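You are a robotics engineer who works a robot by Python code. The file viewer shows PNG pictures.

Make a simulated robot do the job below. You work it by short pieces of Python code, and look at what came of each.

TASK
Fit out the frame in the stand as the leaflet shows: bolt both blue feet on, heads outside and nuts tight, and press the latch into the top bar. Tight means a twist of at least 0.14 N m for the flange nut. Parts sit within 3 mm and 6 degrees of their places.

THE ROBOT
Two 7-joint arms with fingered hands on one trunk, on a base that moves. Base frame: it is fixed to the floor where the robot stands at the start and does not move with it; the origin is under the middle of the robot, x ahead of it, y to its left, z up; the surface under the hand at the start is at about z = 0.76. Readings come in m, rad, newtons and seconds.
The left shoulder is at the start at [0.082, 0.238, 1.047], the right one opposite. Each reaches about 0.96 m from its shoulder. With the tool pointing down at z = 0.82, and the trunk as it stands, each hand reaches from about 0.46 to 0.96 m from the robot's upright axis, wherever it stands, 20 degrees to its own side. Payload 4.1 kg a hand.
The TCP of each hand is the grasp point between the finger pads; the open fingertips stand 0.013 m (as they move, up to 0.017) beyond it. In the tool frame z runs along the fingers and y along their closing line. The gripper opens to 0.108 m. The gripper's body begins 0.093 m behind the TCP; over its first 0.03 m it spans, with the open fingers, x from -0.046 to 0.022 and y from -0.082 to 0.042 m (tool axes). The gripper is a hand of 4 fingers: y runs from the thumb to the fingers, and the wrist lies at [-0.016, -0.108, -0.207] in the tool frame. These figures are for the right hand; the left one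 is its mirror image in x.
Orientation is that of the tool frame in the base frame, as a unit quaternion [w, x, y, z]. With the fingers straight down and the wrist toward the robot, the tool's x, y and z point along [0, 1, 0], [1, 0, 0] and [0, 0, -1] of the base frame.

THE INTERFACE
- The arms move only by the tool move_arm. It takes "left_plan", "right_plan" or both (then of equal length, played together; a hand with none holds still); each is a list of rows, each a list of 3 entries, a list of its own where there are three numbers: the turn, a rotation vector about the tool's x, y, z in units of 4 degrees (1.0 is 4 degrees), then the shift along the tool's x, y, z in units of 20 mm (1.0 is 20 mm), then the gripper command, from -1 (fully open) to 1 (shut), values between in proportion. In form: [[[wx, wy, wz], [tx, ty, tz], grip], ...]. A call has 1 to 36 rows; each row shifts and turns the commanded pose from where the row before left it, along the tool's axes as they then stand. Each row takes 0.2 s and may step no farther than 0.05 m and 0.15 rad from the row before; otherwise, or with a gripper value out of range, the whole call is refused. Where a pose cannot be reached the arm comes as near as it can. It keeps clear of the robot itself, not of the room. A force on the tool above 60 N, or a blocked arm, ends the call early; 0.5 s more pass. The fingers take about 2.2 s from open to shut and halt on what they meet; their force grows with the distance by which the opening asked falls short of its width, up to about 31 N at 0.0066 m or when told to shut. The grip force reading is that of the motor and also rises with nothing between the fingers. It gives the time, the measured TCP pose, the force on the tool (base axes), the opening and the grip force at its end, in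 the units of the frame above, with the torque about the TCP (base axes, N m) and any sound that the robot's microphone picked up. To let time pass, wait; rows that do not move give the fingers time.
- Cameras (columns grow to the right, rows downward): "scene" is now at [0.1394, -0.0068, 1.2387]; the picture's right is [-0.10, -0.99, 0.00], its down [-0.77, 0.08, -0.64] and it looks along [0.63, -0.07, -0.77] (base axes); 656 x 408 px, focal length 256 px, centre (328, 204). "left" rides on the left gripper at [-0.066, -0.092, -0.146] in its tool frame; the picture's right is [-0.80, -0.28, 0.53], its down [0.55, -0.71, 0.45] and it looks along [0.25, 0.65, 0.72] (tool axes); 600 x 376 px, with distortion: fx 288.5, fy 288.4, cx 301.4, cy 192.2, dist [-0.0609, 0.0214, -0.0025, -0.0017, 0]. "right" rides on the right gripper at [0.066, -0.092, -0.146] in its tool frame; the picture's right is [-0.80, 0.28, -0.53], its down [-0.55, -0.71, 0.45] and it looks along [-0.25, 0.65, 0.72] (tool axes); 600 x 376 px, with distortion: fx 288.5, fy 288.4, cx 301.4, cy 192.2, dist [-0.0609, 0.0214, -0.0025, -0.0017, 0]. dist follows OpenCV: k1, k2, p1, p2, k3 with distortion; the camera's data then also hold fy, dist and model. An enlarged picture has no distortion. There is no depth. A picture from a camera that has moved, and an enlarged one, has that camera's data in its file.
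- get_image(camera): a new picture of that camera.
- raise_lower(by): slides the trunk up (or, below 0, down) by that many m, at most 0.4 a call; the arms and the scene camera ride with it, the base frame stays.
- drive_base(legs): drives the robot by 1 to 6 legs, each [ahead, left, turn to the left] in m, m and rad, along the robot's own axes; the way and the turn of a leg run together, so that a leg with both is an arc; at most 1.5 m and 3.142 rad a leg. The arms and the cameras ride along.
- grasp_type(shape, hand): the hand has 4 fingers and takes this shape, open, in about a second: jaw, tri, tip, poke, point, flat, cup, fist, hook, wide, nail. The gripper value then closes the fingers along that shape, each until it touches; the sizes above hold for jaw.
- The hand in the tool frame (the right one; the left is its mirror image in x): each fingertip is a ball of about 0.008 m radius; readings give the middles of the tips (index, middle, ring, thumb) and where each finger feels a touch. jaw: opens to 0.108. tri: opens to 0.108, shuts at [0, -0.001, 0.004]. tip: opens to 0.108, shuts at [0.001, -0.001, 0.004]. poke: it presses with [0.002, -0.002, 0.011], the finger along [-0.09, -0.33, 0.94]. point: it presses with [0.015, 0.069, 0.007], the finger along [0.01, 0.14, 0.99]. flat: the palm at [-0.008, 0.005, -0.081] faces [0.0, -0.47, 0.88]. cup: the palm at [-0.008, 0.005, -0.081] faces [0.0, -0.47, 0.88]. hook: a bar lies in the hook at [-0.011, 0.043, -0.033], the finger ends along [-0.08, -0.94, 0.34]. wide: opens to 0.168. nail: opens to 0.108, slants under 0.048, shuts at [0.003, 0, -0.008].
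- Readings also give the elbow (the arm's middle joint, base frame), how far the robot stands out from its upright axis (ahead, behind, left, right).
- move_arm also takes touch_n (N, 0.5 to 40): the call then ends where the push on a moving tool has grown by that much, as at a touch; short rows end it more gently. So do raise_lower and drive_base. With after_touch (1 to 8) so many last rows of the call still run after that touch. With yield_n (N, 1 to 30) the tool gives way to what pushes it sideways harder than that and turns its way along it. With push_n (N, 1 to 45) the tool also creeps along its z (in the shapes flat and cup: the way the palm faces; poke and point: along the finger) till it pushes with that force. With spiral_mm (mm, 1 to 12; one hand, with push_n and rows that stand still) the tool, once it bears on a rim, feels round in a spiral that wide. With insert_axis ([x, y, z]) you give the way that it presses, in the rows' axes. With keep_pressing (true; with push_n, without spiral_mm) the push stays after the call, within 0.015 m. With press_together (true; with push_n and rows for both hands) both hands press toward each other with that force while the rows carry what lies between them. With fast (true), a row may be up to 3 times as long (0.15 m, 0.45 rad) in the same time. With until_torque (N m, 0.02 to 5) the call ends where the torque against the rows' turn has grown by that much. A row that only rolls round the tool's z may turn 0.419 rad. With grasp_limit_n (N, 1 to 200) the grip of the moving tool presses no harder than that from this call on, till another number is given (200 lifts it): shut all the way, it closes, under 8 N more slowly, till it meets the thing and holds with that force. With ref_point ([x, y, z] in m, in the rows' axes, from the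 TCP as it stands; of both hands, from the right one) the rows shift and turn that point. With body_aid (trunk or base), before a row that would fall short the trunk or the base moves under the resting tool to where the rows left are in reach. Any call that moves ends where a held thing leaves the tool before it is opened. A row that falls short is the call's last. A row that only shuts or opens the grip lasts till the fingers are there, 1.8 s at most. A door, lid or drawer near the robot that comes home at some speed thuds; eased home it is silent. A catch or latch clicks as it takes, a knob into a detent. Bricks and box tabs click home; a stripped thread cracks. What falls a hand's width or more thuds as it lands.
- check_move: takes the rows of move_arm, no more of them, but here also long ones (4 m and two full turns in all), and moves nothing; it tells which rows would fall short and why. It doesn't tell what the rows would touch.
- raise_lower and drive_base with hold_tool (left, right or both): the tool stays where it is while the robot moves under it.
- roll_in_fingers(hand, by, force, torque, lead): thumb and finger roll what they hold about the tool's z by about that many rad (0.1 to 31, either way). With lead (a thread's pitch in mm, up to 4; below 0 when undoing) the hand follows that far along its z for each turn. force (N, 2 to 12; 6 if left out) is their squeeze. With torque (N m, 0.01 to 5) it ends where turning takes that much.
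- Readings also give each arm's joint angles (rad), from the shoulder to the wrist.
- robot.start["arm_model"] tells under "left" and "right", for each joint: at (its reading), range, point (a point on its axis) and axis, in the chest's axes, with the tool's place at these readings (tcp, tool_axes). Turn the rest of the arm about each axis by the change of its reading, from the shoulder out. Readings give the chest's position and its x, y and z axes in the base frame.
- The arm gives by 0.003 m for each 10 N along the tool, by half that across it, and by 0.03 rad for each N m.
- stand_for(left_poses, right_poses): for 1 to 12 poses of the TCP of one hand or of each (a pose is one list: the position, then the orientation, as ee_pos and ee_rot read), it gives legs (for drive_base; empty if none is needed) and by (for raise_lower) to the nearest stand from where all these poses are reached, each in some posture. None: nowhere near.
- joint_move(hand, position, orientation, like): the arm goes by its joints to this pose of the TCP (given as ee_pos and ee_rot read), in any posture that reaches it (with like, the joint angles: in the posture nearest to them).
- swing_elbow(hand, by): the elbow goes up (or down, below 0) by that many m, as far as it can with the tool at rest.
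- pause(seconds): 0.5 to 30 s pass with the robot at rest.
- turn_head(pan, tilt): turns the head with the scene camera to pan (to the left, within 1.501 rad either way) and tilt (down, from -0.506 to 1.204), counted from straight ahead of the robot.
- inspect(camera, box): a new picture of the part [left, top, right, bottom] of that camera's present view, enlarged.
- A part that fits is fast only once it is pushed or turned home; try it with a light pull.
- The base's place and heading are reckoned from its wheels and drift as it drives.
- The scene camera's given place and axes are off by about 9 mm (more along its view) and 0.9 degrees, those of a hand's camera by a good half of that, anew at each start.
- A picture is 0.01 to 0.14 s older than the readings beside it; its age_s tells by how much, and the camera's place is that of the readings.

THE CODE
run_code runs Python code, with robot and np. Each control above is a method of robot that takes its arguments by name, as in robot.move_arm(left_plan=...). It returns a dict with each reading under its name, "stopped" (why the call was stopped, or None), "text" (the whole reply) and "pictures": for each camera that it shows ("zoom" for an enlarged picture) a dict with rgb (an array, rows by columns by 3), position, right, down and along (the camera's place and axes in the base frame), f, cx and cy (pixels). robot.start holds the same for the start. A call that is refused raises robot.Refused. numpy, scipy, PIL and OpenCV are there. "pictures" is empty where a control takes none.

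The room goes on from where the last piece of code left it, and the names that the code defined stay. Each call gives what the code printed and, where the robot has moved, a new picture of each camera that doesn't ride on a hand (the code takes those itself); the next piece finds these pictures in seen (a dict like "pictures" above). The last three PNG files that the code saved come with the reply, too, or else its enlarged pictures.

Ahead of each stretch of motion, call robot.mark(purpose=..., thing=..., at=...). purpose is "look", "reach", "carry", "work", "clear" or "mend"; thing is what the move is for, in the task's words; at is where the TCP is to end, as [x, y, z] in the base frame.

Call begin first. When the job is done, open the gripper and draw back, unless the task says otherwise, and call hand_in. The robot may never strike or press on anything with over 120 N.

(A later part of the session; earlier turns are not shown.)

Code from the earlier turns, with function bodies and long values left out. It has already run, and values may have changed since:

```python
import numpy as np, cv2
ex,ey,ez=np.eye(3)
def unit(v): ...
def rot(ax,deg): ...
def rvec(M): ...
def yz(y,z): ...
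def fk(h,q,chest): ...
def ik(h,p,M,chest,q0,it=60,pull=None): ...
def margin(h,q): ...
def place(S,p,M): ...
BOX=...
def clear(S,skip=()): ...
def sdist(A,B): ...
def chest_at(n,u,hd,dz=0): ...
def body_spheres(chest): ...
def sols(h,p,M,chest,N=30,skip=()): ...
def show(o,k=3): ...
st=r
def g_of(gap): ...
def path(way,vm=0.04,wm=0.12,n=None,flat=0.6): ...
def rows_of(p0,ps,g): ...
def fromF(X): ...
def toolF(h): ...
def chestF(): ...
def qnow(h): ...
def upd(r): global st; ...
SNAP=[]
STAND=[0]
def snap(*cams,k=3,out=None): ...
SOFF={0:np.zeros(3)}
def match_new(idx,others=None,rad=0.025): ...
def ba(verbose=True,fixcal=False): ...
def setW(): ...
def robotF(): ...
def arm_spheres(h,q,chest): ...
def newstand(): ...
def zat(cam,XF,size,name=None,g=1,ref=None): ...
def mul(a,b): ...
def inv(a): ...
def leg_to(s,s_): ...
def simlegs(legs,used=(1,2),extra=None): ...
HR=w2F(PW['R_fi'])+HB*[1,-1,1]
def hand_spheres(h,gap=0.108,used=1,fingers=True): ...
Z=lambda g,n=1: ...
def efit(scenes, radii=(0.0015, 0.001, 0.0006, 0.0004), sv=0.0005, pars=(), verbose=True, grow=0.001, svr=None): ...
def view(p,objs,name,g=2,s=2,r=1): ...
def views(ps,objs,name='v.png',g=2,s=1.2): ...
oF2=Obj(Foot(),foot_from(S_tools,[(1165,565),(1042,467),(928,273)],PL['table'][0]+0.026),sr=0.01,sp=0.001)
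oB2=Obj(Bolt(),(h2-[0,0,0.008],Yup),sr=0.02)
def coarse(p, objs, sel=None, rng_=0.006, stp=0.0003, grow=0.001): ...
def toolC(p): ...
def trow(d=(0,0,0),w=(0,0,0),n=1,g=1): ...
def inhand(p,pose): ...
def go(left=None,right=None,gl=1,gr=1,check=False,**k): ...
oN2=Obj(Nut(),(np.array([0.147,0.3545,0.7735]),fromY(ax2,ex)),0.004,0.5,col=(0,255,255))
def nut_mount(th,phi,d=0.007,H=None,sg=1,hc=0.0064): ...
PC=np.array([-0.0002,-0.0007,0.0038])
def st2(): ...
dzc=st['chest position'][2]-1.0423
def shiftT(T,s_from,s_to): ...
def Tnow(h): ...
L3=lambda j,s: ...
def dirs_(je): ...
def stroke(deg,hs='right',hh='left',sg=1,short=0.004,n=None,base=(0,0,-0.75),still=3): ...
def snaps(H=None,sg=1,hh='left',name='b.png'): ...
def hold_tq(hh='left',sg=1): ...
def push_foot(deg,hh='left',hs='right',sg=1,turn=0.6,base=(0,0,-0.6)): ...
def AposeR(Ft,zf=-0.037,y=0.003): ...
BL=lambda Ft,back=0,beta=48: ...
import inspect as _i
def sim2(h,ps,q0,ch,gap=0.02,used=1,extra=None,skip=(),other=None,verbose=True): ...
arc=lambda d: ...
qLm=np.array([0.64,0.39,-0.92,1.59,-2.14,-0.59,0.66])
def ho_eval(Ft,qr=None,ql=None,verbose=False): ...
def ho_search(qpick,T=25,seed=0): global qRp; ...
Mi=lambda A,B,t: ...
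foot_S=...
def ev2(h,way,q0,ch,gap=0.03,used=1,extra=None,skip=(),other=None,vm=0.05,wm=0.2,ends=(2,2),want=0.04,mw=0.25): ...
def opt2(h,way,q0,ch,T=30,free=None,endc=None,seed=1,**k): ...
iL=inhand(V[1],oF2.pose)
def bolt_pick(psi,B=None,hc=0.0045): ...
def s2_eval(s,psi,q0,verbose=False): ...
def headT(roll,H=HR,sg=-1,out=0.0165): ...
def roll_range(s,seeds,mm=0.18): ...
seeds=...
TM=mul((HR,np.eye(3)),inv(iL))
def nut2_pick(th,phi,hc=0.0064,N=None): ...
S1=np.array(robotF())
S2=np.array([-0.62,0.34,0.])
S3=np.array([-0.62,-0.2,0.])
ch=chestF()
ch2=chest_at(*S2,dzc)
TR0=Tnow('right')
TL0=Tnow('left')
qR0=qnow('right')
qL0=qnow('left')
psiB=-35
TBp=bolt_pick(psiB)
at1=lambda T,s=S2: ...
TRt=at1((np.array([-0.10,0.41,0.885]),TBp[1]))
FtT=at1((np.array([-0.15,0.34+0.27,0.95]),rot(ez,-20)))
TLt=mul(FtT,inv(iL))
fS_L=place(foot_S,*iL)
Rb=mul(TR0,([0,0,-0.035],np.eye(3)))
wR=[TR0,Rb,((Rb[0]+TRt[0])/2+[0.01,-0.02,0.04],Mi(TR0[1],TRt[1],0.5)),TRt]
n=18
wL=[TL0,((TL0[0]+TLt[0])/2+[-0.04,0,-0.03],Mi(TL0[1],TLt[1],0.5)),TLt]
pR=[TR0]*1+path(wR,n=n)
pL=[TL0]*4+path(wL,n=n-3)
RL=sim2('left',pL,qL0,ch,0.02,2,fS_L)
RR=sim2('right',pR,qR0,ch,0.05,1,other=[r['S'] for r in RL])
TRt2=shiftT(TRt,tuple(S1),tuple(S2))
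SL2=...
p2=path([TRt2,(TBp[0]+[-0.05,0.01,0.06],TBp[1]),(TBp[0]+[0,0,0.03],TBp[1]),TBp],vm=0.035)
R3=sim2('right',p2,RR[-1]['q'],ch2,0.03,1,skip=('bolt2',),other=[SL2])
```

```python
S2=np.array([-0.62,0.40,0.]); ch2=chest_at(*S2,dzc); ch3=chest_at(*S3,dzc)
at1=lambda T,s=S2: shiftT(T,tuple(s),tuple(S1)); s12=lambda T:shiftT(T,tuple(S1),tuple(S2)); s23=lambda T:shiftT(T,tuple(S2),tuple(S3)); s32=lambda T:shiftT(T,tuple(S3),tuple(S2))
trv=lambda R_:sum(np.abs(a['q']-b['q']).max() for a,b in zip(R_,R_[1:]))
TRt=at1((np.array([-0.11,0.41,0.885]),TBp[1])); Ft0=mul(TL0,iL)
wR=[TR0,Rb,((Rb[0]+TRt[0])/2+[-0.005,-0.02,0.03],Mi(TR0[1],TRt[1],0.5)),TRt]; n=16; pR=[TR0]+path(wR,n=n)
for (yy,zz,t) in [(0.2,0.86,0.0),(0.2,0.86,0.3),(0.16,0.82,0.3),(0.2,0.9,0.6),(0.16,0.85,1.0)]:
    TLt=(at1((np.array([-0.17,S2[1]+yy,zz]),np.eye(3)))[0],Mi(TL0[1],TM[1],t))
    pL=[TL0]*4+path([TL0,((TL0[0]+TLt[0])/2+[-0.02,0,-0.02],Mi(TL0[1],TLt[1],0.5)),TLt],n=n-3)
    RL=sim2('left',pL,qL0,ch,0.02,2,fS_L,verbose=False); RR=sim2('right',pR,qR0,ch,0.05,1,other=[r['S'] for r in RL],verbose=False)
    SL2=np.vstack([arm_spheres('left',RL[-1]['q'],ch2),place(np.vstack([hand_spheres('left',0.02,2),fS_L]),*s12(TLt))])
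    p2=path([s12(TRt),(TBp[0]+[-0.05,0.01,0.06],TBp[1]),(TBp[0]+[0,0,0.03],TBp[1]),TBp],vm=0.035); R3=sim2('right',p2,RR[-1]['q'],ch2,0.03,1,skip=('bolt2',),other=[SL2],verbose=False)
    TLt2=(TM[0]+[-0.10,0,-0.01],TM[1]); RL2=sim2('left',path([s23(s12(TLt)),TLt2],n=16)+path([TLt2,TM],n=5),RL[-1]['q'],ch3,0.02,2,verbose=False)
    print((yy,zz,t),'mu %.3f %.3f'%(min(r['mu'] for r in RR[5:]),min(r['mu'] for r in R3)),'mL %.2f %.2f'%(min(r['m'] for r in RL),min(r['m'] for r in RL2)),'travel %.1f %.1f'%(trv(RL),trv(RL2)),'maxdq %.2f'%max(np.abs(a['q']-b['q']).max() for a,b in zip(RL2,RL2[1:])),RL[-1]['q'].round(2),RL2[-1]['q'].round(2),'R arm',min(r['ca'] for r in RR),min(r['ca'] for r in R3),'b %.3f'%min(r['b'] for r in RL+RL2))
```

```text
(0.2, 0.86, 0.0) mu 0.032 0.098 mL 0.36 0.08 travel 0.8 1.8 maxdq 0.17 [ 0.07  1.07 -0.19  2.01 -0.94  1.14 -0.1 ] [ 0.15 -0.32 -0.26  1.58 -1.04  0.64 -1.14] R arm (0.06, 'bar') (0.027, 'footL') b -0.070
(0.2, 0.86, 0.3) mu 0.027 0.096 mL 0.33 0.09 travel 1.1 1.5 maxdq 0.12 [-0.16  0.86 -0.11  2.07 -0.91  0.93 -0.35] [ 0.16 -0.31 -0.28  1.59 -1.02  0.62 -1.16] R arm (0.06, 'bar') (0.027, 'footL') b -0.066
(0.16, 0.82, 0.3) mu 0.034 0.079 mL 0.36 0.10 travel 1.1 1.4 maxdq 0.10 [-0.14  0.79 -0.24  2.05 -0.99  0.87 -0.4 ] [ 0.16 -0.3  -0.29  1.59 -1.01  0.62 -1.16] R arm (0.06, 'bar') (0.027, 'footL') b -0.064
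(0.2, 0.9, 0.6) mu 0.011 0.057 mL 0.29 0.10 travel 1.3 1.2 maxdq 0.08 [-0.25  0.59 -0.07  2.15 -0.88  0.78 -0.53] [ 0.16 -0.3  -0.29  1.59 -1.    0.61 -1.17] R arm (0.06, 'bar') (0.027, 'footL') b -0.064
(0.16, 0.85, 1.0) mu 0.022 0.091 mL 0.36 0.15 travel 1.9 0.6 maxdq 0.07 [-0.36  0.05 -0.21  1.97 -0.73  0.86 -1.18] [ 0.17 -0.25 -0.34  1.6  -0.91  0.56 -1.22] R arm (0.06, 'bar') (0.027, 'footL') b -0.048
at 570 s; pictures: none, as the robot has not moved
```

```python
for S2 in (np.array([-0.62,0.40,0.]),np.array([-0.62,0.46,0.]),np.array([-0.68,0.42,0.])):
  ch2=chest_at(*S2,dzc)
  for psiB in (-20,-35,-50):
    TBp=bolt_pick(psiB); TRt=shiftT((np.array([S2[0]+0.51,S2[1]+0.01,0.885]),TBp[1]),tuple(S2),tuple(S1))
    wR=[TR0,Rb,((Rb[0]+TRt[0])/2+[-0.005,-0.02,0.03],Mi(TR0[1],TRt[1],0.5)),TRt]; RR=sim2('right',path(wR,n=16),qR0,ch,0.05,1,verbose=False)
    T2=shiftT(TRt,tuple(S1),tuple(S2)); p2=path([T2,(TBp[0]+[-0.05,0.01,0.06],TBp[1]),(TBp[0]+[0,0,0.03],TBp[1]),TBp],vm=0.035); R3=sim2('right',p2,RR[-1]['q'],ch2,0.03,1,skip=('bolt2',),verbose=False)
    q=R3[-1]['q']; P=fk('right',q,ch2)[2]; print(S2,psiB,min(r['ca'] for r in R3),'m %.2f'%min(r['m'] for r in RR+R3),q.round(2),'elbow',P[3].round(2),'wrist',P[5].round(2))
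```

```text
[-0.62  0.4   0.  ] -20 (0.011, 'footL') m 0.20 [ 1.7   0.48 -1.82  1.45  1.13 -1.17  1.86] elbow [-0.15  0.14  1.13] wrist [0.04 0.41 1.02]
[-0.62  0.4   0.  ] -35 (0.027, 'footL') m 0.22 [ 1.75  0.39 -1.87  1.35  1.27 -1.28  2.04] elbow [-0.15  0.18  1.13] wrist [0.05 0.44 1.02]
[-0.62  0.4   0.  ] -50 (0.045, 'brL') m 0.18 [ 1.77  0.29 -1.91  1.21  1.43 -1.39  2.17] elbow [-0.15  0.22  1.13] wrist [0.07 0.46 1.02]
[-0.62  0.46  0.  ] -20 (0.015, 'footL') m 0.20 [ 1.69  0.61 -1.84  1.55  1.09 -1.14  1.85] elbow [-0.16  0.15  1.13] wrist [0.04 0.41 1.02]
[-0.62  0.46  0.  ] -35 (0.032, 'footL') m 0.22 [ 1.74  0.53 -1.89  1.47  1.22 -1.25  2.04] elbow [-0.15  0.19  1.14] wrist [0.05 0.44 1.02]
[-0.62  0.46  0.  ] -50 (0.05, 'brL') m 0.18 [ 1.77  0.44 -1.93  1.36  1.38 -1.35  2.2 ] elbow [-0.15  0.23  1.14] wrist [0.07 0.46 1.02]
[-0.68  0.42  0.  ] -20 (0.034, 'footL') m 0.20 [ 1.67  0.41 -1.82  1.16  1.2  -1.09  1.65] elbow [-0.2   0.19  1.1 ] wrist [0.04 0.41 1.02]
[-0.68  0.42  0.  ] -35 (0.052, 'footL') m 0.22 [ 1.7   0.31 -1.86  1.03  1.31 -1.21  1.81] elbow [-0.21  0.22  1.1 ] wrist [0.05 0.44 1.02]
[-0.68  0.42  0.  ] -50 (0.073, 'footL') m 0.18 [ 1.7   0.18 -1.9   0.81  1.45 -1.34  1.91] elbow [-0.21  0.27  1.09] wrist [0.07 0.46 1.02]
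at 570 s; pictures: none, as the robot has not moved
```

```python
S2=np.array([-0.69,0.40,0.]); ch2=chest_at(*S2,dzc); TBp=bolt_pick(-48)
TRt=shiftT((np.array([S2[0]+0.53,S2[1]-0.03,0.89]),bolt_pick(-35)[1]),tuple(S2),tuple(S1))
wR=[TR0,Rb,((Rb[0]+TRt[0])/2+[0.0,-0.02,0.015],Mi(TR0[1],TRt[1],0.5)),TRt]; n=14; pR=[TR0]+path(wR,n=n)
TLt=(shiftT((np.array([S2[0]+0.42,S2[1]+0.12,0.83]),np.eye(3)),tuple(S2),tuple(S1))[0],Mi(TL0[1],TM[1],0.15))
pL=[TL0]*4+path([TL0,((TL0[0]+TLt[0])/2+[-0.02,0,-0.015],Mi(TL0[1],TLt[1],0.5)),TLt],n=n-3)
RL=sim2('left',pL,qL0,ch,0.02,2,fS_L); RR=sim2('right',pR,qR0,ch,0.05,1,other=[r['S'] for r in RL]); print([round(float(r['mu']),3) for r in RR]); print([round(float(r['m']),2) for r in RR])
SL2=np.vstack([arm_spheres('left',RL[-1]['q'],ch2),place(np.vstack([hand_spheres('left',0.02,2),fS_L]),*s12(TLt))])
p2=path([s12(TRt),(TBp[0]+[-0.06,0.012,0.06],TBp[1]),(TBp[0]+[0,0,0.03],TBp[1]),TBp],vm=0.035); R3=sim2('right',p2,RR[-1]['q'],ch2,0.03,1,skip=('bolt2',),other=[SL2])
gR=[g_of(0.052)]*4+[g_of(0.04)]*(len(pR)-4)
planR=rows_of(TR0,pR,1)
for r_,g in zip(planR,gR): r_[2]=float(g)
print(robot.check_move(right_plan=planR,left_plan=rows_of(TL0,pL,1))['text'][:100])
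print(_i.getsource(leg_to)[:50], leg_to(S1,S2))
```

```text
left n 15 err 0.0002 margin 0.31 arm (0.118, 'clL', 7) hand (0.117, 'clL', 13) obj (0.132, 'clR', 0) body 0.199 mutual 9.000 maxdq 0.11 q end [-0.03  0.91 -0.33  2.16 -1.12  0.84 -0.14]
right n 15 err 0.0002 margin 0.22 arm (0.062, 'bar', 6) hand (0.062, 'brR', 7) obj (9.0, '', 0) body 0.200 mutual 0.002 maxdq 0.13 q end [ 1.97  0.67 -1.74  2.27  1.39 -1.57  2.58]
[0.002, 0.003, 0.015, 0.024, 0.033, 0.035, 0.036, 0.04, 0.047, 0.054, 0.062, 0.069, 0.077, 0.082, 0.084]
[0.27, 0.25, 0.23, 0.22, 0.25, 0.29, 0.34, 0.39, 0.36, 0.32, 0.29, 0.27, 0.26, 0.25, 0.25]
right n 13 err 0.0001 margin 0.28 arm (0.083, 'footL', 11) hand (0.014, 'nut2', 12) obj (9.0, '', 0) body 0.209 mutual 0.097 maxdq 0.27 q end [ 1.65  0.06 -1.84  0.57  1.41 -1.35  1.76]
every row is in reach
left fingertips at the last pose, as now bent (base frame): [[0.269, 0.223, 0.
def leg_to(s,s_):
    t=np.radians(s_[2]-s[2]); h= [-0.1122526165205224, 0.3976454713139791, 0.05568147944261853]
at 570 s; pictures: scene
```

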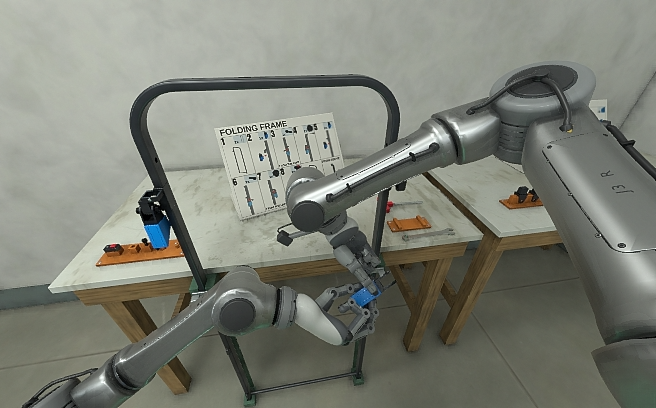

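```python
robot.mark(purpose='clear',thing='right blue foot',at=fromF(TRt[0]).tolist())
r=upd(robot.move_arm(right_plan=planR,left_plan=rows_of(TL0,pL,1))); st2(); print(qnow('right'),qnow('left'),st['stands out'])
S2=np.array([-0.675,0.40,0.]); ch2=chest_at(*S2,dzc)
legs=[leg_to(np.array(robotF()),S2)]; simlegs(legs,used=(2,1),extra={'left':fS_L})
Vl=zat('left',mul(toolF('left'),iL)[0]+mul(toolF('left'),iL)[1]@[0,0,-0.04],0.15); oF2.pose=mul(toolC(Vl),iL); Vl['sv']=0.0005; view(Vl,[oF2],'a.png',g=1.5,s=1.5)
```

```text
left gap 0.02 grip 28.1 F [ 0.1 -0.3 -0.3] T [-0.006  0.019  0.   ] touch [[-0.0105, 0.0136, 0.0037], [0.0091, 0.0126, 0.0035], None, [0.0011, -0.0138, 0.0028]]
right gap 0.0417 grip 0.1 F [ 0.1 -0.6  0.4] T [ 0.034 -0.011 -0.04 ] touch None
574.9 None []
[ 2.039  0.66  -1.806  2.278  1.401 -1.497  2.592] [-0.028  0.913 -0.339  2.175 -1.141  0.831 -0.117] [0.581, 0.289, 0.622, 0.365]
drive (0.135, 'clL', [-0.6, 0.03, -2.92]) (0.054, 'footL', [-0.65, 0.3, -0.8]) end [-0.675  0.4    0.   ]
at 575 s; pictures: scene, a.png
```

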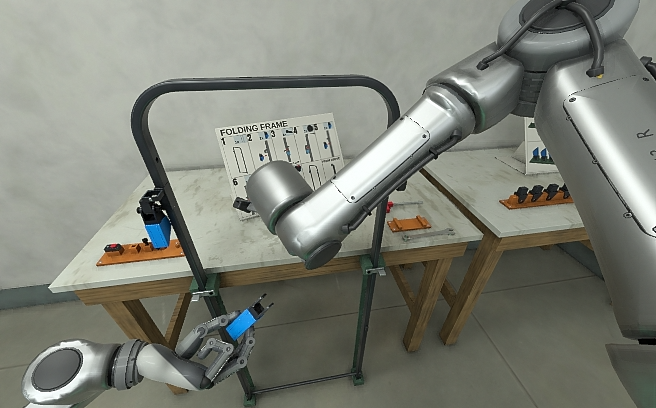

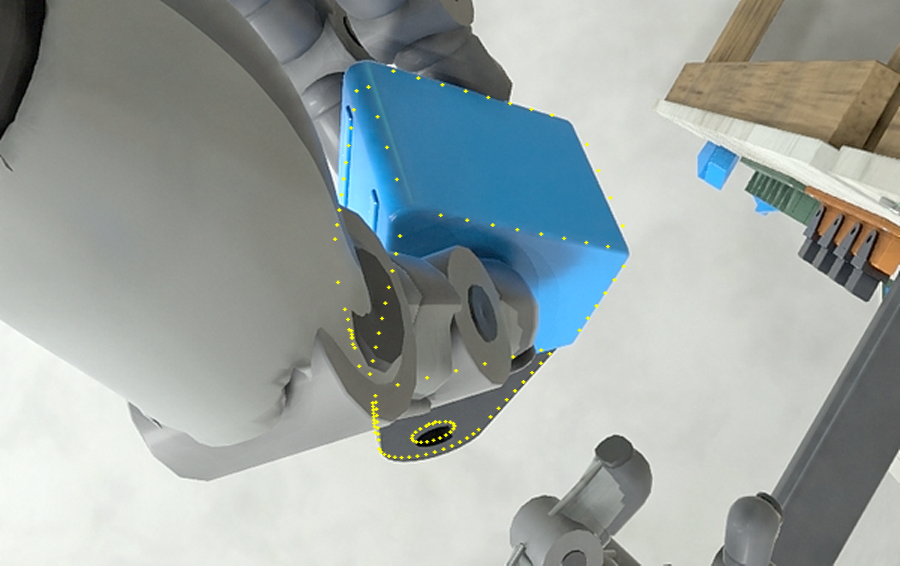

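```python
robot.mark(purpose='reach',thing='second bolt',at=fromF(s12(TRt)[0]).tolist())
r=upd(robot.drive_base(legs=legs)); st2(); newstand(); print(robotF(),STAND)
snap('scene'); new=len(SNAP)-1
match_new(new,[1,2,3,4,6,7,8,9,10,13],rad=0.035)
```

```text
left gap 0.02 grip 28.1 F [-1.2 -0.3 -0.6] T [-0.003  0.01  -0.03 ] touch [[-0.0101, 0.0139, 0.0034], [0.0104, 0.0134, 0.0037], None, [0.0012, -0.014, 0.0035]]
right gap 0.0417 grip 0.0 F [ 0.6 -0.1 -0.1] T [-0.006  0.019  0.03 ] touch None
578.0 None []
(np.float64(-0.6712535473919807), np.float64(0.3971608925744321), np.float64(-0.84118680907012)) [4]
snap 15 scene
Traceback (most recent call last):
  File "code259", line 5, in <module>
    match_new(new,[1,2,3,4,6,7,8,9,10,13],rad=0.035)
    ~~~~~~~~~^^^^^^^^^^^^^^^^^^^^^^^^^^^^^^^^^^^^^^^
TypeError: 'int' object is not iterable
at 578 s; pictures: scene, snap_scene.png
```

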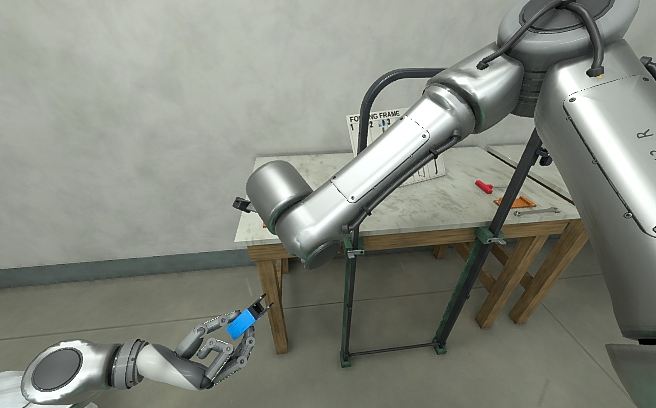

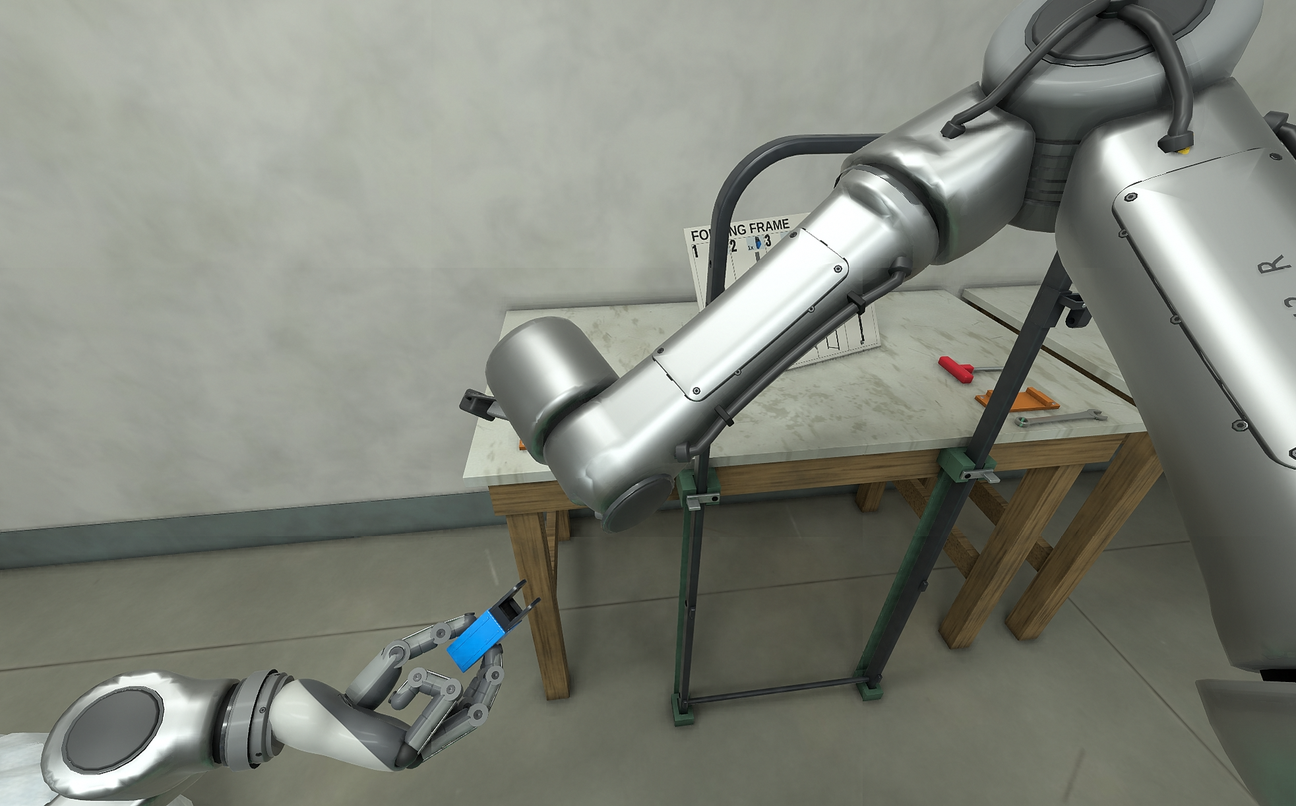

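```python
snap('right','left')
match_new([15,16,17],[1,2,3,4,6,7,8,9,10,13],rad=0.035); PW=ba(1); setW(); print(robotF(),SOFF)
```

```text
snap 16 right
snap 17 left
(15, 1, 'table', 38) (15, 2, 'table', 14) (15, 2, 'leaf', 16) (15, 3, 'table', 60) (15, 4, 'table', 60) (15, 4, 'leaf', 34) (15, 6, 'table', 60) (15, 6, 'leaf', 34) (15, 7, 'table', 43) (15, 8, 'table', 60) (15, 10, 'table', 60) (15, 10, 'leaf', 28) (15, 13, 'table', 60) (15, 13, 'leaf', 34) (16, 1, 'table', 9) (16, 2, 'leaf', 36) (16, 3, 'table', 19) (16, 4, 'table', 23) (16, 4, 'leaf', 37) (16, 6, 'table', 28) (16, 6, 'leaf', 37) (16, 7, 'table', 10) (16, 7, 'leaf', 11) (16, 8, 'table', 18) (16, 9, 'leaf', 11) (16, 10, 'table', 33) (16, 10, 'leaf', 37) (16, 13, 'table', 47) (16, 13, 'leaf', 36) (17, 1, 'leaf', 6) (17, 2, 'leaf', 49) (17, 3, 'leaf', 15) (17, 4, 'leaf', 60) (17, 6, 'leaf', 60) (17, 7, 'leaf', 11) (17, 9, 'leaf', 9) (17, 10, 'leaf', 60) (17, 13, 'leaf', 60) 
scene [  3.6  -0.4 -19.2  11.1  10.2   7.7] +- [0.1 0.1 0.1 0.1 0.1 0.1]
left [ 1.7  0.9 -6.2 -8.3 -7.5 -6. ] +- [0.1 0.1 0.1 0.1 0.1 0.1]
right [ 1.7  3.   6.9  6.7 -3.5  7.7] +- [0.1 0.1 0.1 0.1 0.1 0.1]
table 0.7580 +- 0.0000 stands {0: [0.0, 0.0, 0.0], 1: [0.4, -1.3, 2.4], 2: [-0.6, -5.0, 2.7], 3: [1.2, -4.1, 3.9], 4: [-2.3, -8.4, 7.2]}
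[((2, 1, 'table'), 1.8), ((2, 1, 'leaf'), 1.0), ((3, 2, 'leaf'), 1.1), ((4, 1, 'leaf'), 1.2), ((4, 3, 'table'), 1.1), ((4, 3, 'leaf'), 1.1), ((5, 1, 'table'), 1.5), ((5, 3, 'table'), 1.5), ((5, 3, 'leaf'), 1.7), ((5, 4, 'table'), 1.1), ((6, 1, 'leaf'), 1.1), ((7, 1, 'table'), 2.1), ((7, 4, 'table'), 1.6), ((7, 6, 'table'), 2.0), ((8, 3, 'table'), 1.5), ((8, 3, 'leaf'), 1.3), ((8, 6, 'table'), 1.2), ((9, 1, 'table'), 1.1), ((9, 2, 'table'), 1.2), ((9, 4, 'table'), 1.2), ((9, 7, 'table'), 2.6), ((10, 1, 'leaf'), 1.1), ((10, 7, 'table'), 1.4), ((10, 9, 'table'), 1.6), ((11, 2, 'leaf'), 1.6), ((11, 4, 'leaf'), 1.2), ((11, 6, 'leaf'), 1.3), ((11, 7, 'leaf'), 1.2), ((11, 9, 'leaf'), 1.2), ((11, 10, 'leaf'), 1.4), ((12, 10, 'table'), 1.2), ((12, 11, 'leaf'), 1.1), ((13, 1, 'leaf'), 1.3), ((13, 2, 'table'), 1.2), ((13, 7, 'table'), 1.1), ((13, 9, 'table'), 1.4), ((13, 9, 'leaf'), 1.1), ((14, 2, 'table'), 1.1), ((14, 3, 'table'), 1.3), ((14, 3, 'leaf'), 1.6), ((14, 4, 'table'), 1.1), ((14, 6, 'table'), 1.1), ((14, 8, 'table'), 1.5), ((14, 10, 'table'), 1.2), ((15, 1, 'table'), 1.1), ((15, 7, 'table'), 1.2), ((15, 8, 'table'), 1.2), ((16, 9, 'leaf'), 1.0), ((17, 1, 'leaf'), 1.8), ((17, 4, 'leaf'), 1.4), ((17, 6, 'leaf'), 1.3), ((17, 9, 'leaf'), 1.0), ((17, 10, 'leaf'), 1.3), ((17, 13, 'leaf'), 1.4), (('L_fo', 'left', 0), 1.0), (('riv_fl', 'left', 0), 1.9), (('latchdot', 'left', 0), 1.6), (('R_fi', 'scene', 0), 1.2), (('R_fo', 'scene', 0), 1.0), (('known', 'left'), 2.5), (('known', 'right'), 2.3), (('known', 'right'), 3.7), (('known', 'scene'), 1.5), (('known', 'scene'), 3.1)]
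(np.float64(-0.6714054072558139), np.float64(0.3923036338414345), np.float64(-0.6440228896955736)) {0: array([0., 0., 0.]), 1: array([ 0.0004, -0.0013,  0.0024]), 2: array([-0.0006, -0.005 ,  0.0027]), 3: array([ 0.0012, -0.0041,  0.0039]), 4: array([-0.0023, -0.0084,  0.0072])}
at 578 s; pictures: snap_right.png, snap_left.png
```

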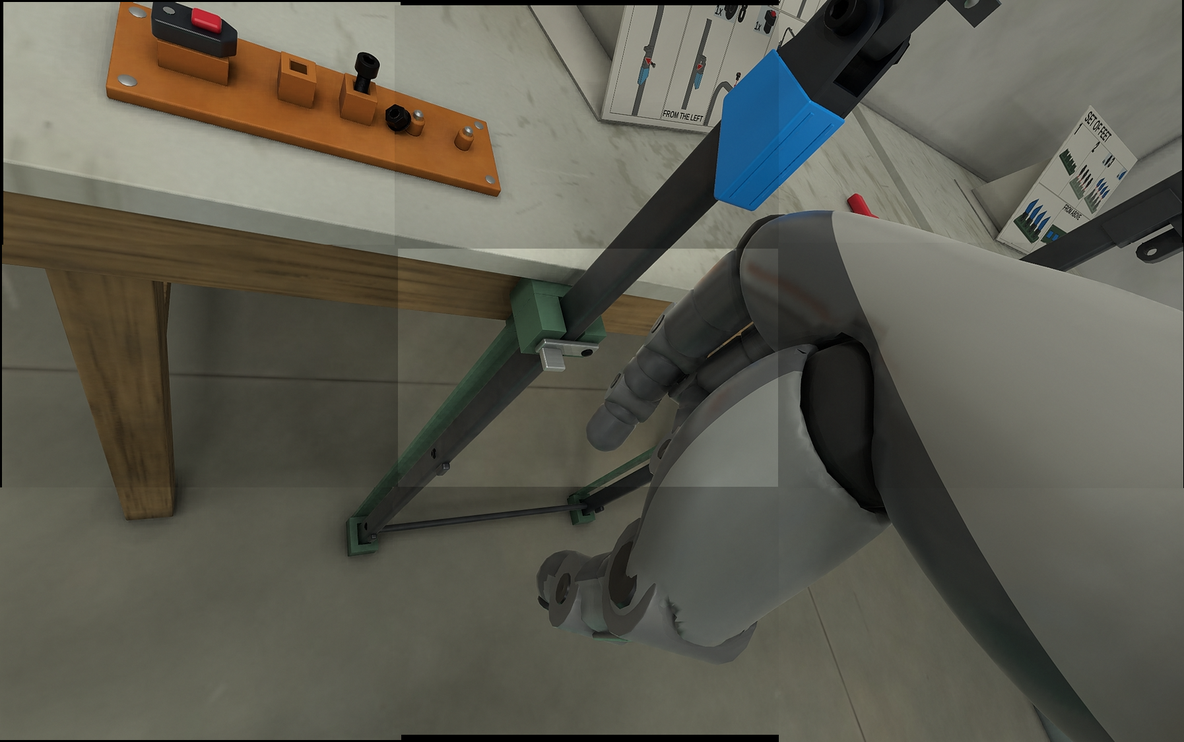

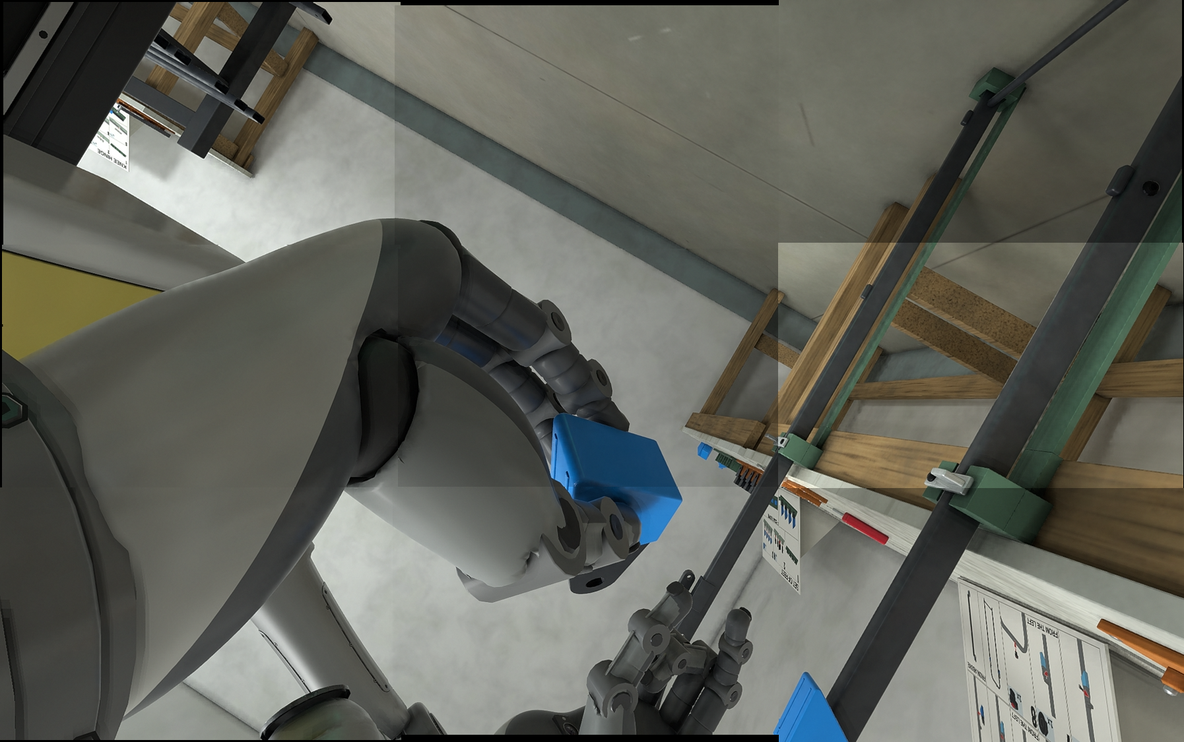

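```python
ch=chestF(); S2=np.array(robotF()); Va=zat('right',oB2.pose[0],0.08); TR0=toolC(Va); qR0=qnow('right')
Va['sv']=0.002; d,sc=coarse(Va,[oB2],[oB2],rng_=0.006); Va['dv0']=d; print('dv',d,sc)
TBp=bolt_pick(-48); pre=(TBp[0]+[0,0,0.022],TBp[1])
p2=path([TR0,(TBp[0]+[-0.07,0.014,0.058],TBp[1]),pre],vm=0.034); R3=sim2('right',p2,qR0,ch,0.03,1,skip=('bolt2',))
robot.mark(purpose='reach',thing='second bolt',at=fromF(TBp[0]).tolist())
r=go(right=(TR0,p2),gr=g_of(0.026),check=True); st2(); print(qnow('right'),toolF('right')[0],pre[0])
Vb=zat('right',oB2.pose[0],0.07); Vc=zat('scene',oB2.pose[0],0.1)
for p in (Vb,Vc): p['sv']=0.002; p['dv0'],sc=coarse(p,[oB2],[oB2],rng_=0.005); print(p['dv0'],sc)
views([Va,Vb,Vc,Vb],[oB2],'a.png',g=2,s=1.1)
```

```text
dv [-0.001   0.0002 -0.0007] 0.5636898014663257
right n 12 err 0.0002 margin 0.29 arm (0.077, 'footL', 11) hand (0.035, 'nut2', 11) obj (9.0, '', 0) body 0.211 mutual 9.000 maxdq 0.18 q end [ 1.73  0.11 -1.87  0.73  1.47 -1.37  1.84]
every row is in reach
left gap 0.0189 grip 27.6 F [0.4 0.3 0.2] T [ 0.028 -0.023  0.01 ] touch [[-0.0103, 0.012, 0.0042], [0.0103, 0.013, 0.0041], None, [0.0013, -0.0144, 0.0031]]
right gap 0.0239 grip 0.0 F [ 0.2 -0.7 -0.2] T [-0.021 -0.069 -0.03 ] touch None
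581.7 None []
[ 1.733  0.15  -1.84   0.806  1.428 -1.384  1.878] [0.148  0.3885 0.8287] [0.1484 0.3876 0.8305]
[ 0.0002  0.0006 -0.0005] 0.4621025413162196
[-0.0003 -0.0007 -0.0003] 0.5537637885634156
at 582 s; pictures: scene, a.png
```

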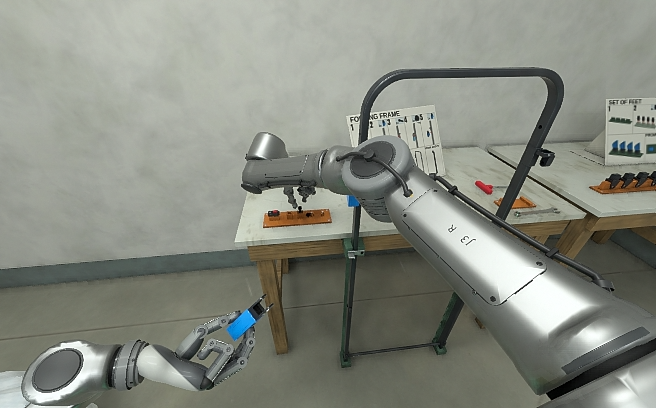

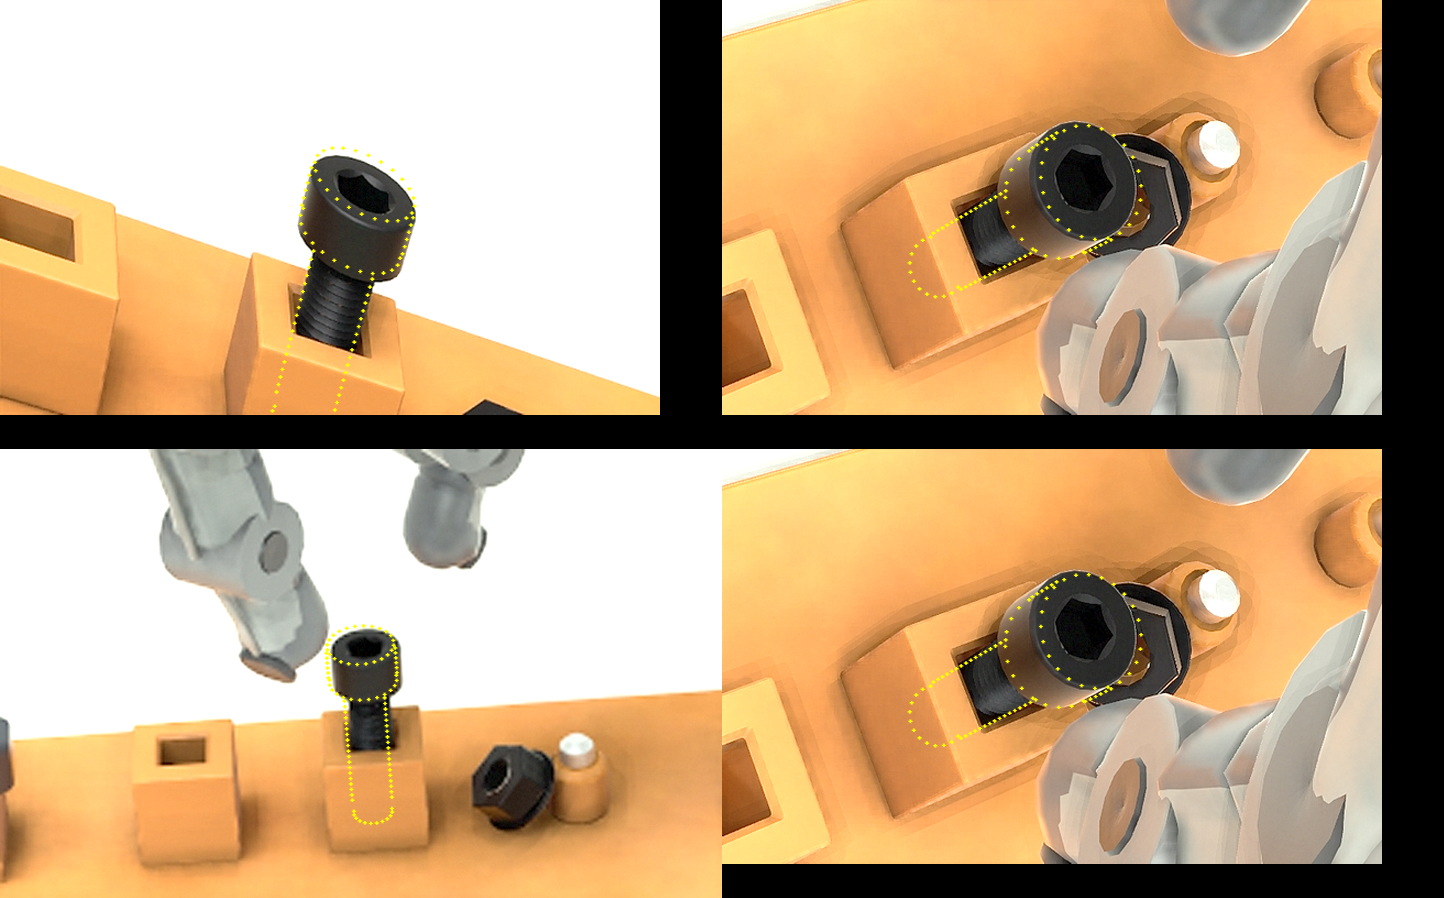

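```python
oB2.sp=0.002; oB2.sr=0.02; Vb['sv']=0.001; Va['sv']=0.001; Vc['sv']=0.001
efit([([Va,Vb,Vc],[oB2])],verbose=True,grow=-0.003); ib=inhand(Vb,oB2.pose); print(ib[0]*1000,st['right_fingertips'])
T0=toolC(Vb); Bp_=mul(T0,ib)[0]; T1=bolt_pick(-48,Bp_,hc=0.0045); print(((T1[0]-T0[0])*1000).round(1))
upd(robot.move_arm(right_plan=rows_of(T0,path([T0,T1],n=4),g_of(0.021)))); st2()
Vb=zat('right',oB2.pose[0],0.06); Vc=zat('scene',oB2.pose[0],0.09)
for p in (Vb,Vc): p['sv']=0.001; p['dv0'],sc=coarse(p,[oB2],[oB2],rng_=0.003); print(p['dv0'],sc)
efit([([Vb,Vc],[oB2])],verbose=True,grow=-0.003); ib=inhand(Vb,oB2.pose); print('head centre in hand',(ib[0]+ib[1][:,1]*0.004)*1000,st['right_fingertips'])
views([Vb,Vc],[oB2],'a.png',g=2,s=1.1)
```

```text
Bolt pos [0.1477 0.3887 0.8004] d [-0.54  0.14 -0.04] rot [-0.04  0.04 -0.  ] +- [0.29 0.27 1.15] n [70, 76, 66]
views [[-0.81, 0.06, -0.22], [0.77, 0.96, 0.58], [-0.09, -0.99, -0.37]] {}
[ 1.1108 -1.6968 28.7344] [[-0.0002, 0.0198, 0.0037], [-0.009, -0.0036, -0.051], [-0.0278, -0.0078, -0.0596], [0.0004, -0.021, 0.0031]]
[ -0.1   1.  -20.7]
left gap 0.0197 grip 28.1 F [-0.7  0.1  0.1] T [ 0.009 -0.029  0.01 ] touch [[-0.0097, 0.0112, 0.0043], [0.0092, 0.0126, 0.0041], None, [0.0013, -0.015, 0.0031]]
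right gap 0.0205 grip 0.1 F [0.  0.  0.4] T [-0.013 -0.025  0.02 ] touch None
583.0 None []
[ 0.0009  0.0016 -0.0011] 0.4856315281282009
[-0.0001 -0.0006  0.    ] 0.4741121383443566
Bolt pos [0.1484 0.3891 0.7995] d [ 0.68  0.37 -0.93] rot [0.71 1.07 0.01] +- [0.38 0.3  1.15] n [65, 69]
views [[0.04, 1.3, -0.16], [0.13, -1.21, -0.07]] {}
head centre in hand [ 0.1673 -0.4328  4.5738] [[0.0002, 0.0172, 0.0048], [-0.009, -0.0036, -0.051], [-0.0278, -0.0078, -0.0596], [-0.001, -0.0189, 0.0032]]
at 583 s; pictures: scene, a.png
```

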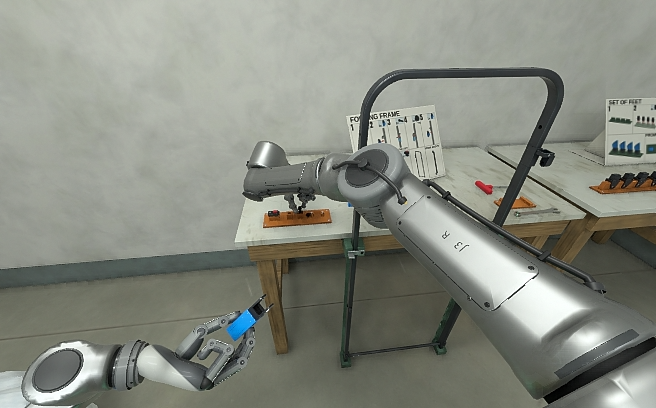

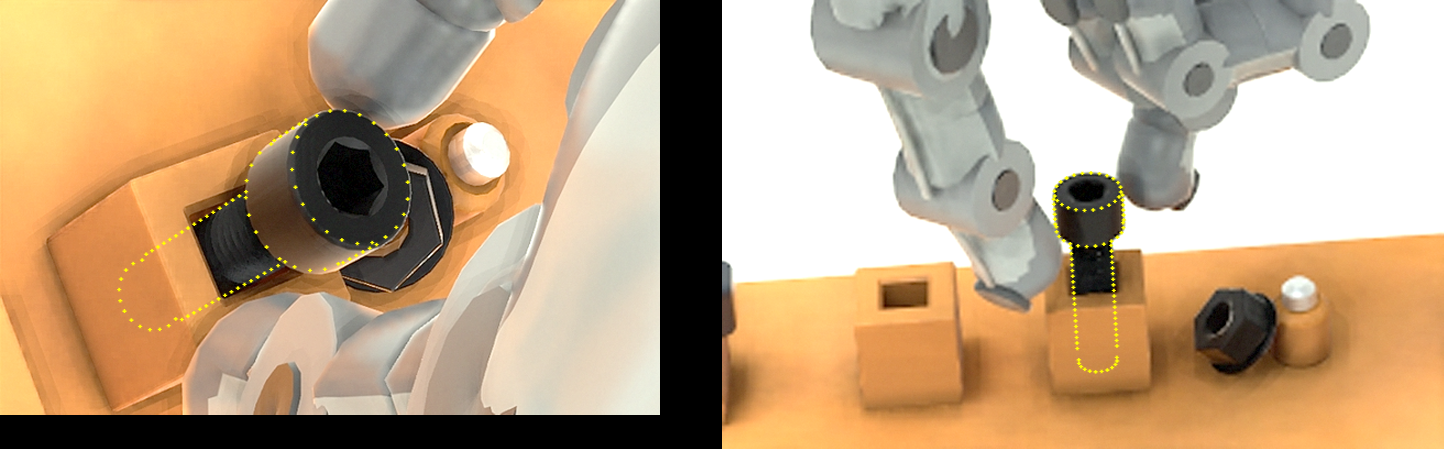

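```python
upd(robot.move_arm(right_plan=trow((0,0,0.0003),g=1)+Z(1,1),grasp_limit_n=7)); st2()
Vb=zat('right',oB2.pose[0],0.06); Vc=zat('scene',oB2.pose[0],0.09)
for p in (Vb,Vc): p['sv']=0.001; p['dv0'],sc=coarse(p,[oB2],[oB2],rng_=0.003); print(p['dv0'],sc)
oB2.sr=0.05; efit([([Vb,Vc],[oB2])],verbose=True,grow=-0.003); ib=inhand(Vb,oB2.pose); print('head centre in hand',(ib[0]+ib[1][:,1]*0.004)*1000,ib[1][:,1],st['right_fingertips'])
views([Vb,Vc],[oB2],'a.png',g=2,s=1.1)
```

```text
left gap 0.0195 grip 28.0 F [-0.7 -0.  -0.2] T [0.019 0.006 0.03 ] touch [[-0.0089, 0.0116, 0.0052], [0.0096, 0.0121, 0.0046], None, [0.0009, -0.0156, 0.0039]]
right gap 0.0109 grip 7.0 F [ 0.4 -0.2 -0.1] T [ 0.022 -0.004 -0.04 ] touch [[0.0018, 0.0056, 0.0041], None, None, [0.001, -0.0066, 0.0036]]
584.5 None []
[-0.      0.001  -0.0009] 0.397925958534805
[-0.0002  0.     -0.0002] 0.3468752902761705
Bolt pos [0.1484 0.3895 0.7989] d [ 0.07  0.41 -0.58] rot [-1.97 -0.85 -0.  ] +- [0.56 0.31 2.86] n [46, 45]
views [[-0.06, 0.44, -0.25], [0.07, -0.34, 0.11]] {}
head centre in hand [-0.189  -1.6592  6.0338] [ 0.006  -0.0234 -0.9997] [[0.0009, 0.0101, 0.0043], [-0.009, -0.0039, -0.0587], [-0.0276, -0.0071, -0.0668], [0.0001, -0.0135, 0.0022]]
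at 584 s; pictures: scene, a.png
```

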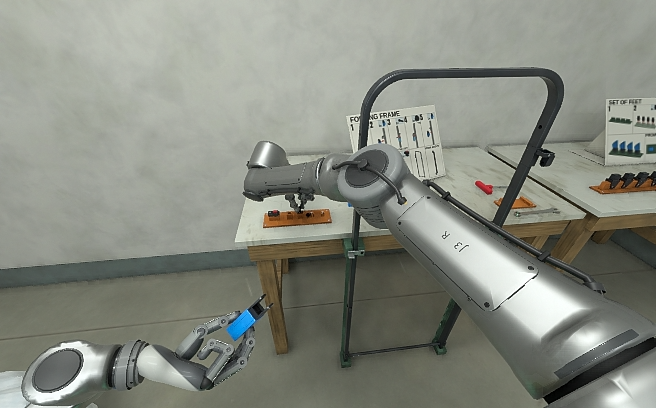

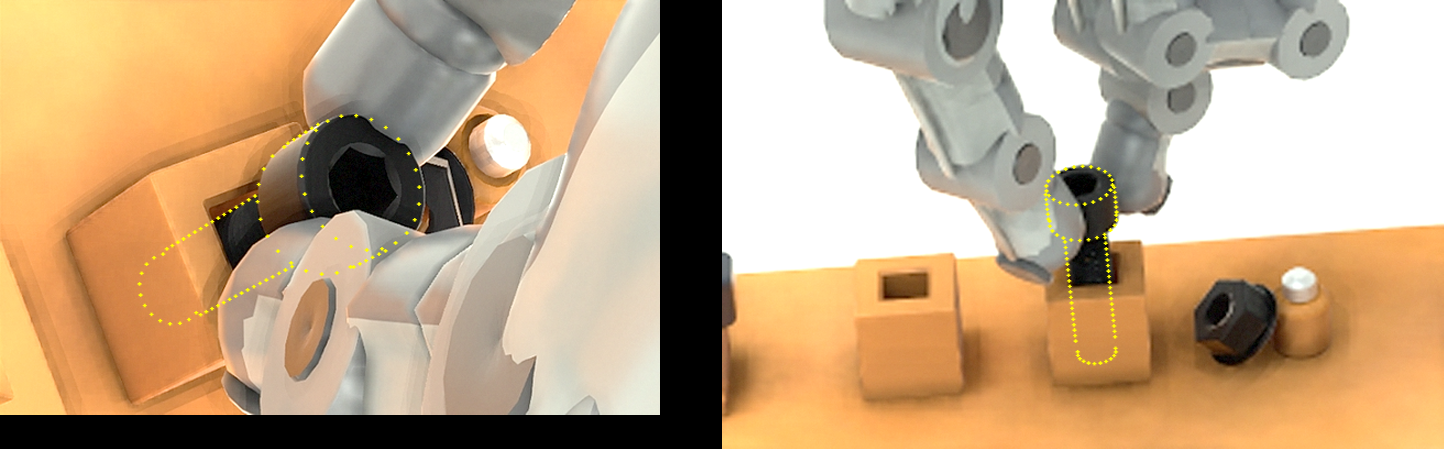

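```python
ib=(np.array([0.0002,-0.001,0.009]),ib[1]); bS=place(np.array([[0,0.004,0,0.0075],[0,-0.01,0,0.004],[0,-0.02,0,0.004],[0,-0.029,0,0.004]]),*ib)
def insT(roll,tipgap,H=HR,sg=-1):
    M=yz(-ez,-sg*ey)@rot(ez,roll); return (H+[0,sg*(0.01235+tipgap+0.03165),0]-M@ib[0],M)
SLm=place(np.vstack([hand_spheres('left',0.02,2)]),*TM); qLm3=ik('left',*TM,ch3,qLm)[0]; SLa=arm_spheres('left',qLm3,ch3)
for roll in range(-90,271,30):
    T=insT(roll,-0.025); Sh=place(hand_spheres('right',0.012,1),*T); o=[ik('right',*T,ch3,q0) for _,q0 in seeds]; o=[(round(margin('right',q),2),q.round(2).tolist()) for q,e in o if e<0.002]
    print(roll,'mutual %.3f'%sdist(Sh,np.vstack([SLm,SLa])),clear(Sh[:-3]),sorted(o)[-2:])
```

```text
-90 mutual 0.033 (0.011, 'brR') [(np.float64(0.44), [0.67, 1.05, -0.81, 2.07, 0.21, -0.11, 2.56]), (np.float64(0.66), [0.48, 0.26, 0.16, 1.81, -1.82, 1.08, -2.28])]
-60 mutual 0.029 (0.011, 'brR') [(np.float64(0.32), [1.02, 1.27, -1.12, 2.19, 0.83, -0.24, 2.65]), (np.float64(0.7), [0.7, 0.96, -0.46, 1.82, -1.51, 0.7, -1.55])]
-30 mutual 0.024 (0.011, 'brR') [(np.float64(0.78), [1.04, 1.17, -0.93, 1.74, -1.07, 0.74, -1.32]), (np.float64(0.8), [0.91, 1.05, -0.67, 1.72, -1.25, 0.91, -1.23])]
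0 mutual 0.023 (0.011, 'brR') [(np.float64(0.87), [1.09, 1.06, -0.9, 1.55, -0.93, 1.14, -1.02]), (np.float64(0.92), [1.15, 1.09, -1.0, 1.56, -0.86, 1.09, -1.06])]
30 mutual 0.023 (0.011, 'brR') [(np.float64(0.62), [1.21, 1.0, -1.08, 1.36, -0.64, 1.38, -0.81]), (np.float64(0.63), [1.22, 1.0, -1.09, 1.36, -0.63, 1.38, -0.81])]
60 mutual 0.028 (0.011, 'brR') [(np.float64(0.39), [1.22, 0.89, -1.13, 1.18, -0.41, 1.62, -0.49]), (np.float64(0.42), [1.26, 0.91, -1.23, 1.2, -0.35, 1.59, -0.54])]
90 mutual 0.037 (0.011, 'brR') [(np.float64(0.26), [1.12, 0.76, -1.01, 1.06, -0.26, 1.74, -0.05]), (np.float64(0.29), [1.19, 0.81, -1.18, 1.09, -0.14, 1.72, -0.14])]
120 mutual 0.035 (0.011, 'brR') [(np.float64(0.36), [1.06, 0.75, -1.07, 1.12, 0.03, 1.65, 0.32]), (np.float64(0.36), [1.12, 0.8, -1.22, 1.15, 0.14, 1.65, 0.23])]
150 mutual 0.029 (0.011, 'brR') [(np.float64(0.6), [0.92, 0.76, -0.98, 1.29, 0.2, 1.4, 0.7]), (np.float64(0.61), [0.86, 0.69, -0.82, 1.26, 0.06, 1.4, 0.81])]
180 mutual 0.025 (0.011, 'brR') [(np.float64(0.98), [0.7, 0.71, -0.73, 1.49, 0.15, 1.02, 1.16]), (np.float64(0.98), [0.74, 0.76, -0.82, 1.52, 0.26, 1.03, 1.08])]
210 mutual 0.025 (0.011, 'brR') [(np.float64(0.72), [0.63, 0.84, -0.78, 1.79, 0.47, 0.59, 1.3]), (np.float64(0.8), [0.55, 0.7, -0.6, 1.71, 0.09, 0.59, 1.61])]
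240 mutual 0.029 (0.011, 'brR') [(np.float64(0.55), [0.53, 0.84, -0.65, 1.96, 0.33, 0.14, 1.85]), (np.float64(0.61), [0.94, 1.14, -1.01, 1.75, -2.25, -0.45, -1.48])]
270 mutual 0.033 (0.011, 'brR') [(np.float64(0.44), [0.67, 1.05, -0.81, 2.07, 0.21, -0.11, 2.56]), (np.float64(0.66), [0.48, 0.26, 0.16, 1.81, -1.82, 1.08, -2.28])]
at 584 s; pictures: none, as the robot has not moved
```

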